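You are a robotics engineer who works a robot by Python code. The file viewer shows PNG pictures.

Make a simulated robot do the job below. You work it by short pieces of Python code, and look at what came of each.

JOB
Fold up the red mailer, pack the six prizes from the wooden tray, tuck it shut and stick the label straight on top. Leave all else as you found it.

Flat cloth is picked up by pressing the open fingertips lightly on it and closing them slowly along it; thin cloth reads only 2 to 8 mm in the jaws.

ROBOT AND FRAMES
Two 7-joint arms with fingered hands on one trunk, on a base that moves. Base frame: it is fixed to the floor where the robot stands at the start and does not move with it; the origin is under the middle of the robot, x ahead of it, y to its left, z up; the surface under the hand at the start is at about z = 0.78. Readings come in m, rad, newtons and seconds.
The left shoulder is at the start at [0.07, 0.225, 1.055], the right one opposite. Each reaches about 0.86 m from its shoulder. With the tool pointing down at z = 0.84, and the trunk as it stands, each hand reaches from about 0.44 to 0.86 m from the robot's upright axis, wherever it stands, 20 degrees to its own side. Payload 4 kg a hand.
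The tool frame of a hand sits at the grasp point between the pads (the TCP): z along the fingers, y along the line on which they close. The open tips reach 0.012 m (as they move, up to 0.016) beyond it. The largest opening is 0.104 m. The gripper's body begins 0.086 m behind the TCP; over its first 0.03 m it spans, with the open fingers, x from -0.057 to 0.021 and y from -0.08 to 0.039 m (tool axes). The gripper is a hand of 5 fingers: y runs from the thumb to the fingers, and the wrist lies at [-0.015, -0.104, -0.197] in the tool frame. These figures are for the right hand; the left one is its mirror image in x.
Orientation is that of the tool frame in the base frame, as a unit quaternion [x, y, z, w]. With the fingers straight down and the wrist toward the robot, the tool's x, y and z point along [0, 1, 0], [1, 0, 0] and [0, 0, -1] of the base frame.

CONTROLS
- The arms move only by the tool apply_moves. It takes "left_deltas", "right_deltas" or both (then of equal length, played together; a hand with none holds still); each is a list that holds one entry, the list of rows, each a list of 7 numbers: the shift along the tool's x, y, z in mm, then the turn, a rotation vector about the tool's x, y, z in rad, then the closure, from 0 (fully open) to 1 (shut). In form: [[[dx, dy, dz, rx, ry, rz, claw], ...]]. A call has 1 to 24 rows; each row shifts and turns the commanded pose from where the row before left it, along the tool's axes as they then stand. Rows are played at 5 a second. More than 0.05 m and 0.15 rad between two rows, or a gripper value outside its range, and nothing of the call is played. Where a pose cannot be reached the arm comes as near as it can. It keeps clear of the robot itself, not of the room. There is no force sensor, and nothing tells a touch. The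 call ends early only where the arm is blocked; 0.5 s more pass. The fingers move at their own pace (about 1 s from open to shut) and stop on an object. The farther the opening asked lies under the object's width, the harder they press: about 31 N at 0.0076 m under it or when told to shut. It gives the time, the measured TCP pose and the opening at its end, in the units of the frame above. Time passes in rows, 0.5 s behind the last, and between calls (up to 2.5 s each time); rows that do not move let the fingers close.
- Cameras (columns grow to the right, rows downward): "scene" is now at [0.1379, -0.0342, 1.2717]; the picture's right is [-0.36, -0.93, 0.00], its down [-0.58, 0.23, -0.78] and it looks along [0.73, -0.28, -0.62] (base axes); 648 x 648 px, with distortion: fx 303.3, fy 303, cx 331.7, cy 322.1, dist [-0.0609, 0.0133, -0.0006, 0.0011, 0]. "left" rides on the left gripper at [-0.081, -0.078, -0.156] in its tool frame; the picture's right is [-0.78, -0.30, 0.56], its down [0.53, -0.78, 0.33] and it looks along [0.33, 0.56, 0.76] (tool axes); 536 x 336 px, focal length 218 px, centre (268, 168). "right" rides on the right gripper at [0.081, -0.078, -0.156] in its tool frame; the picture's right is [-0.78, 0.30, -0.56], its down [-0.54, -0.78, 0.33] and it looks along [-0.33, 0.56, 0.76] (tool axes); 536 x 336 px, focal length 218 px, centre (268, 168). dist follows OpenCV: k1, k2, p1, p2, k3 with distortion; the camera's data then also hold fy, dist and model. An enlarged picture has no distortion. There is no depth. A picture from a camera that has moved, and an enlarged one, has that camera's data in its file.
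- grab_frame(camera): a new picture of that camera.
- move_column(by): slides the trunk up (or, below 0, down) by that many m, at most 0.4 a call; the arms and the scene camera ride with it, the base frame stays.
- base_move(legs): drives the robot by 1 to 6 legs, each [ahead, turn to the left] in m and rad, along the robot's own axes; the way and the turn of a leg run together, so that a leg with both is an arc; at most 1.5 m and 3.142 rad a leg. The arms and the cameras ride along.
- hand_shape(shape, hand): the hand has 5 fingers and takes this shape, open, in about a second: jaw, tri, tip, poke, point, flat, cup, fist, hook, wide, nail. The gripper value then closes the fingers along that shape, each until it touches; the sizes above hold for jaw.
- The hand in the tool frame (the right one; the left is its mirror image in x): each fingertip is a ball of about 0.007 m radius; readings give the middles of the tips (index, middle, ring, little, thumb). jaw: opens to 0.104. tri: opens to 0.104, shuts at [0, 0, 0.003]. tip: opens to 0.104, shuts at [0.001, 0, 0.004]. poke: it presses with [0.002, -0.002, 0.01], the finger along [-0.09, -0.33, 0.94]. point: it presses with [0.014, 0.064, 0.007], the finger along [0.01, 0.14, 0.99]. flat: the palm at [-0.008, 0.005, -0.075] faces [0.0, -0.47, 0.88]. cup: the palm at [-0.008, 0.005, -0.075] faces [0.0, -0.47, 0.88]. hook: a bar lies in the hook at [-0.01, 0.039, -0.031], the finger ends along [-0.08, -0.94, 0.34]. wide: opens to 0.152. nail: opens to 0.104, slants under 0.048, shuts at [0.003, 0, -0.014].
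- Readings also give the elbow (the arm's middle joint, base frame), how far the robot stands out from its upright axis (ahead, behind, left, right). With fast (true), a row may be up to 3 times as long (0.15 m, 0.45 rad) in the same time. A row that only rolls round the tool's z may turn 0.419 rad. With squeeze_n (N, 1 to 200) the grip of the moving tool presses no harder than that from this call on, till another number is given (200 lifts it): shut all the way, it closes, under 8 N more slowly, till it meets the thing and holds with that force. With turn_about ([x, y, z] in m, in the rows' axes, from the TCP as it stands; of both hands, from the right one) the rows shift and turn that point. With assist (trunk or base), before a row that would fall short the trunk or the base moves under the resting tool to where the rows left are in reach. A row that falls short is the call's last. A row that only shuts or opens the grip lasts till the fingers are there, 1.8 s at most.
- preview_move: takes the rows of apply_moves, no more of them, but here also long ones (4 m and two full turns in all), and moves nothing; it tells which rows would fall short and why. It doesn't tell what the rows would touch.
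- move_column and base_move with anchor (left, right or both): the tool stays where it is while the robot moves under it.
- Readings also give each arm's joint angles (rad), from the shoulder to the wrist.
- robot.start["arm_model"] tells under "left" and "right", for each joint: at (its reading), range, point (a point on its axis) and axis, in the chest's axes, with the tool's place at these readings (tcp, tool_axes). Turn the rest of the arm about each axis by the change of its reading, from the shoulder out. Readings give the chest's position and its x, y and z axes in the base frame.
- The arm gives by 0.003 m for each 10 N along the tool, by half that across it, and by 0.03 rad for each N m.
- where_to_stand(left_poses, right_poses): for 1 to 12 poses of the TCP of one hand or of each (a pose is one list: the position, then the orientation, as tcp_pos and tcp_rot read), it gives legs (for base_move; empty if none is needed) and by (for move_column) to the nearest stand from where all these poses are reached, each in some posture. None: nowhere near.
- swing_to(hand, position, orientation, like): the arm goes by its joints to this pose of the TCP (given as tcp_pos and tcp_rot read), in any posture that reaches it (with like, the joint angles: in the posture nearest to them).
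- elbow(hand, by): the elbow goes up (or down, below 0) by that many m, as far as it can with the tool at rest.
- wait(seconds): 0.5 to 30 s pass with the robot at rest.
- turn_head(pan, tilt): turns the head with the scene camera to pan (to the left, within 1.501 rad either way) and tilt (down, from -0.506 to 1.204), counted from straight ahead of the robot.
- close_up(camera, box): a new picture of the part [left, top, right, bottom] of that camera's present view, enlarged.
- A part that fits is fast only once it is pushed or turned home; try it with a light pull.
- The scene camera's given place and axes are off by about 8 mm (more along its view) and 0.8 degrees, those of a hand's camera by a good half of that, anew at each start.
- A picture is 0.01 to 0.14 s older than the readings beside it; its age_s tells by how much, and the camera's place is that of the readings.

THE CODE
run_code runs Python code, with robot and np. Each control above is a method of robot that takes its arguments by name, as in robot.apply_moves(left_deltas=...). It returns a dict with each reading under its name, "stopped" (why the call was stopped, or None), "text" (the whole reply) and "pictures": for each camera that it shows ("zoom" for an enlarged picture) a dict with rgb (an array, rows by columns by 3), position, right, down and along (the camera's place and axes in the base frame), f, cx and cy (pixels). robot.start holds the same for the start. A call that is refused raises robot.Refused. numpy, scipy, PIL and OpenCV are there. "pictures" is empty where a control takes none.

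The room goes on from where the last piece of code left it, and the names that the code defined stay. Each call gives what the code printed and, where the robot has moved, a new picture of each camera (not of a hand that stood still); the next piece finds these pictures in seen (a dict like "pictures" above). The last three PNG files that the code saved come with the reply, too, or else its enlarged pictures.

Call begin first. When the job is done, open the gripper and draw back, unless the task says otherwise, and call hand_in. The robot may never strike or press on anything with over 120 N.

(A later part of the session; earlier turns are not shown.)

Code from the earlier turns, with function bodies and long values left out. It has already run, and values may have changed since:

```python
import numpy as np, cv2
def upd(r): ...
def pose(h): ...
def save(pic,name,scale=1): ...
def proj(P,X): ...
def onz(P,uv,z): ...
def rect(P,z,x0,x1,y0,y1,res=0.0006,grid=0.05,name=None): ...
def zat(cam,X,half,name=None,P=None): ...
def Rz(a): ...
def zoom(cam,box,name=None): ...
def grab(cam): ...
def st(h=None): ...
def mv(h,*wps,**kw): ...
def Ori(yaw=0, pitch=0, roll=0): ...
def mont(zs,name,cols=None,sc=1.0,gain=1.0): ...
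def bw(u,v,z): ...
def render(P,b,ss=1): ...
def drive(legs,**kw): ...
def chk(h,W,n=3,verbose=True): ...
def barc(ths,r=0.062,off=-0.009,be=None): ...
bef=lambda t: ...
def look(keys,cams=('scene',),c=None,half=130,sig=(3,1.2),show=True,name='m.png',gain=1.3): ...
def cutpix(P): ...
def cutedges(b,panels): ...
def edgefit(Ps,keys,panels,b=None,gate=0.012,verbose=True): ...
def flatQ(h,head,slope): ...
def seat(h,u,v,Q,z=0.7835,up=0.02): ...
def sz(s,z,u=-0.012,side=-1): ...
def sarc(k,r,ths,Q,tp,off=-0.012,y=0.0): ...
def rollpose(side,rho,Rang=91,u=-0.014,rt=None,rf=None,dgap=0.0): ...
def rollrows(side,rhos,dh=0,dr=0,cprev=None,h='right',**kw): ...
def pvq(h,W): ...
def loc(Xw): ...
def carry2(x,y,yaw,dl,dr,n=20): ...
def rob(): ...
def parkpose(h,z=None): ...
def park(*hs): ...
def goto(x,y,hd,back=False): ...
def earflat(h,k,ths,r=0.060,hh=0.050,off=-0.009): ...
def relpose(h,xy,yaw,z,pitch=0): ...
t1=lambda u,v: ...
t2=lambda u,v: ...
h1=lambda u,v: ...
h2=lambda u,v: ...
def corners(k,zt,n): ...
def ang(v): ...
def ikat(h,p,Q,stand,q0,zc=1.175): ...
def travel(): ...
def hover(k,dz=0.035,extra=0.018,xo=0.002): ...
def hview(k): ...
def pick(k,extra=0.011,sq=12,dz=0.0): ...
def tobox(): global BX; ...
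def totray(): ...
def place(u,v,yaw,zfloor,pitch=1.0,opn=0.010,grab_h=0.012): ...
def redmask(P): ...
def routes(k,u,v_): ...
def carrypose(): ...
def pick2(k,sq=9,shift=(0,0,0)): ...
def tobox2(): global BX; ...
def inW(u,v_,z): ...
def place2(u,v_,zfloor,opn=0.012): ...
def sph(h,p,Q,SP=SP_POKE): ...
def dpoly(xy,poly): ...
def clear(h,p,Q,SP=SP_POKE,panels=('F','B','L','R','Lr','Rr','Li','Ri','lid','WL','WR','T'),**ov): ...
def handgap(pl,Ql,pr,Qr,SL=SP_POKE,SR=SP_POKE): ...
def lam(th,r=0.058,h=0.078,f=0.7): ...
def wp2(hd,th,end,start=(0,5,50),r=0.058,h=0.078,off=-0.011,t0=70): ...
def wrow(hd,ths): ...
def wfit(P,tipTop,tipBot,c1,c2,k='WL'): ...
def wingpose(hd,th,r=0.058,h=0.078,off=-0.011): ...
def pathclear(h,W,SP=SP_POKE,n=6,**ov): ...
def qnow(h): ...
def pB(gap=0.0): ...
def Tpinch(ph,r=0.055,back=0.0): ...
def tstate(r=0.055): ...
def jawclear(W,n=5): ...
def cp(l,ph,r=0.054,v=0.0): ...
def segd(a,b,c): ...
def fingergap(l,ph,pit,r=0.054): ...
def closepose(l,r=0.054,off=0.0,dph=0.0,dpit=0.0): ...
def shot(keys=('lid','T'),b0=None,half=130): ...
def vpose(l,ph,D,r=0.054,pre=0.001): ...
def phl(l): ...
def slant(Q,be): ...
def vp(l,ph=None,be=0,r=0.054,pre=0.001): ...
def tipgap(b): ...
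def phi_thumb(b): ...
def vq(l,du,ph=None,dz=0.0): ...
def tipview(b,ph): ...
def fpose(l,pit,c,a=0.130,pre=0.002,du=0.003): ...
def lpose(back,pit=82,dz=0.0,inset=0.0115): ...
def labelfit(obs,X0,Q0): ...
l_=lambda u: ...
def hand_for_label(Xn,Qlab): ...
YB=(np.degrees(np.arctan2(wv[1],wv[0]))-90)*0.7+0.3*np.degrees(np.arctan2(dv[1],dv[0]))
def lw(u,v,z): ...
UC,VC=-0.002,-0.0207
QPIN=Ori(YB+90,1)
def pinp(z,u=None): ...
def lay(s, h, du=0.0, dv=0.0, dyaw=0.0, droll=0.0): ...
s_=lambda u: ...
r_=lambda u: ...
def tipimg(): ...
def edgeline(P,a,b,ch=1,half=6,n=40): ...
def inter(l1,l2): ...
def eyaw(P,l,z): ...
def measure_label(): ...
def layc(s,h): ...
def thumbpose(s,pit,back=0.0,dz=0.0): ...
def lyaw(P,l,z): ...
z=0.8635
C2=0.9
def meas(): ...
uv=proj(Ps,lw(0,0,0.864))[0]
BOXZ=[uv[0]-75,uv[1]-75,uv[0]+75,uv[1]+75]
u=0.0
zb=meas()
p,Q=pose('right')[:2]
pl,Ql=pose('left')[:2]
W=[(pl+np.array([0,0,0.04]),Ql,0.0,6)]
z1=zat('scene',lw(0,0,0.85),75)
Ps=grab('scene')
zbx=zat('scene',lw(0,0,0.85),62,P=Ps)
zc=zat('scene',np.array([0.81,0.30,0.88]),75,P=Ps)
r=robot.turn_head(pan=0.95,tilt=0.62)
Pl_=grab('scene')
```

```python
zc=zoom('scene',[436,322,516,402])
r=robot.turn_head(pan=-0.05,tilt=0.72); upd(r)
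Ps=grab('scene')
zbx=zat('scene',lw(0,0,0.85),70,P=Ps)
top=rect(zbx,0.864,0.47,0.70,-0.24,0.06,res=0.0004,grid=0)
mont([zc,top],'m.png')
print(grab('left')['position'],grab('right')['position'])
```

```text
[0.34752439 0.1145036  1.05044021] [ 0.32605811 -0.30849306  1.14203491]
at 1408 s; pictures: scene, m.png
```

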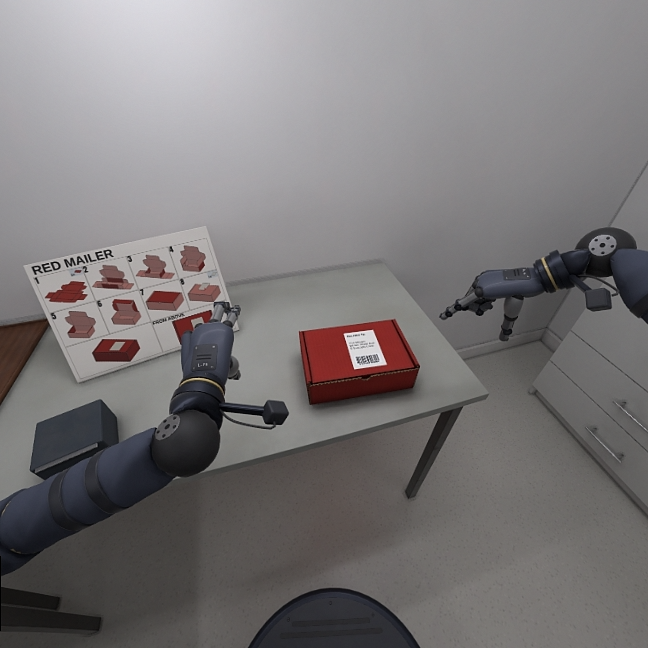

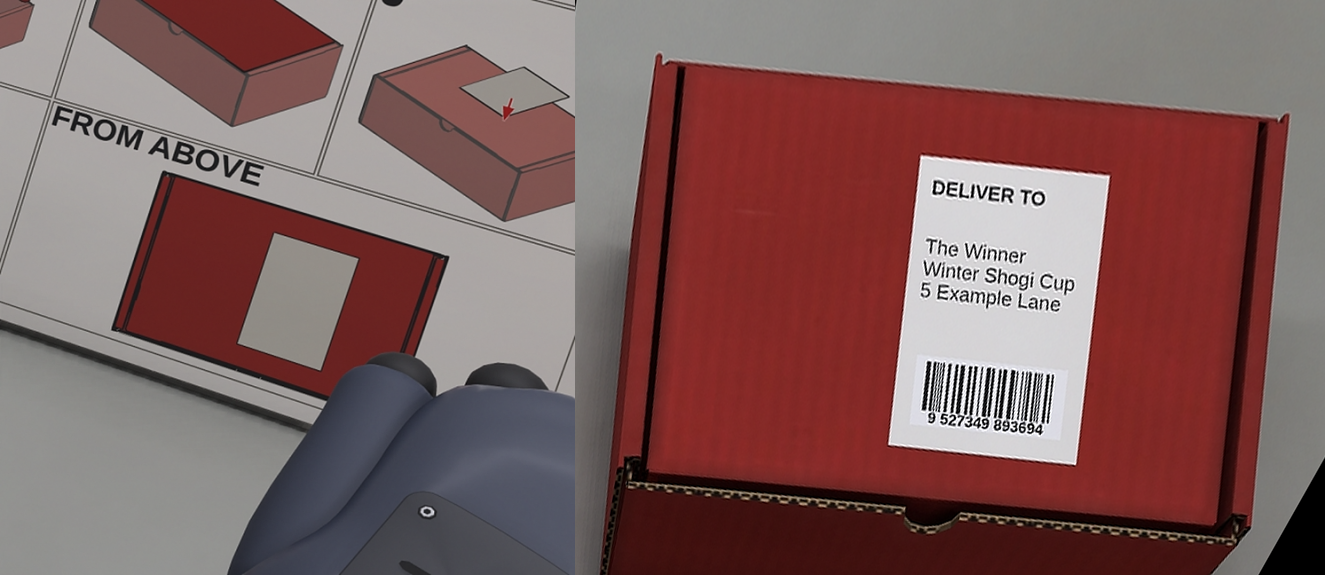

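Request:
hand_in()

```text
Handed in.
```

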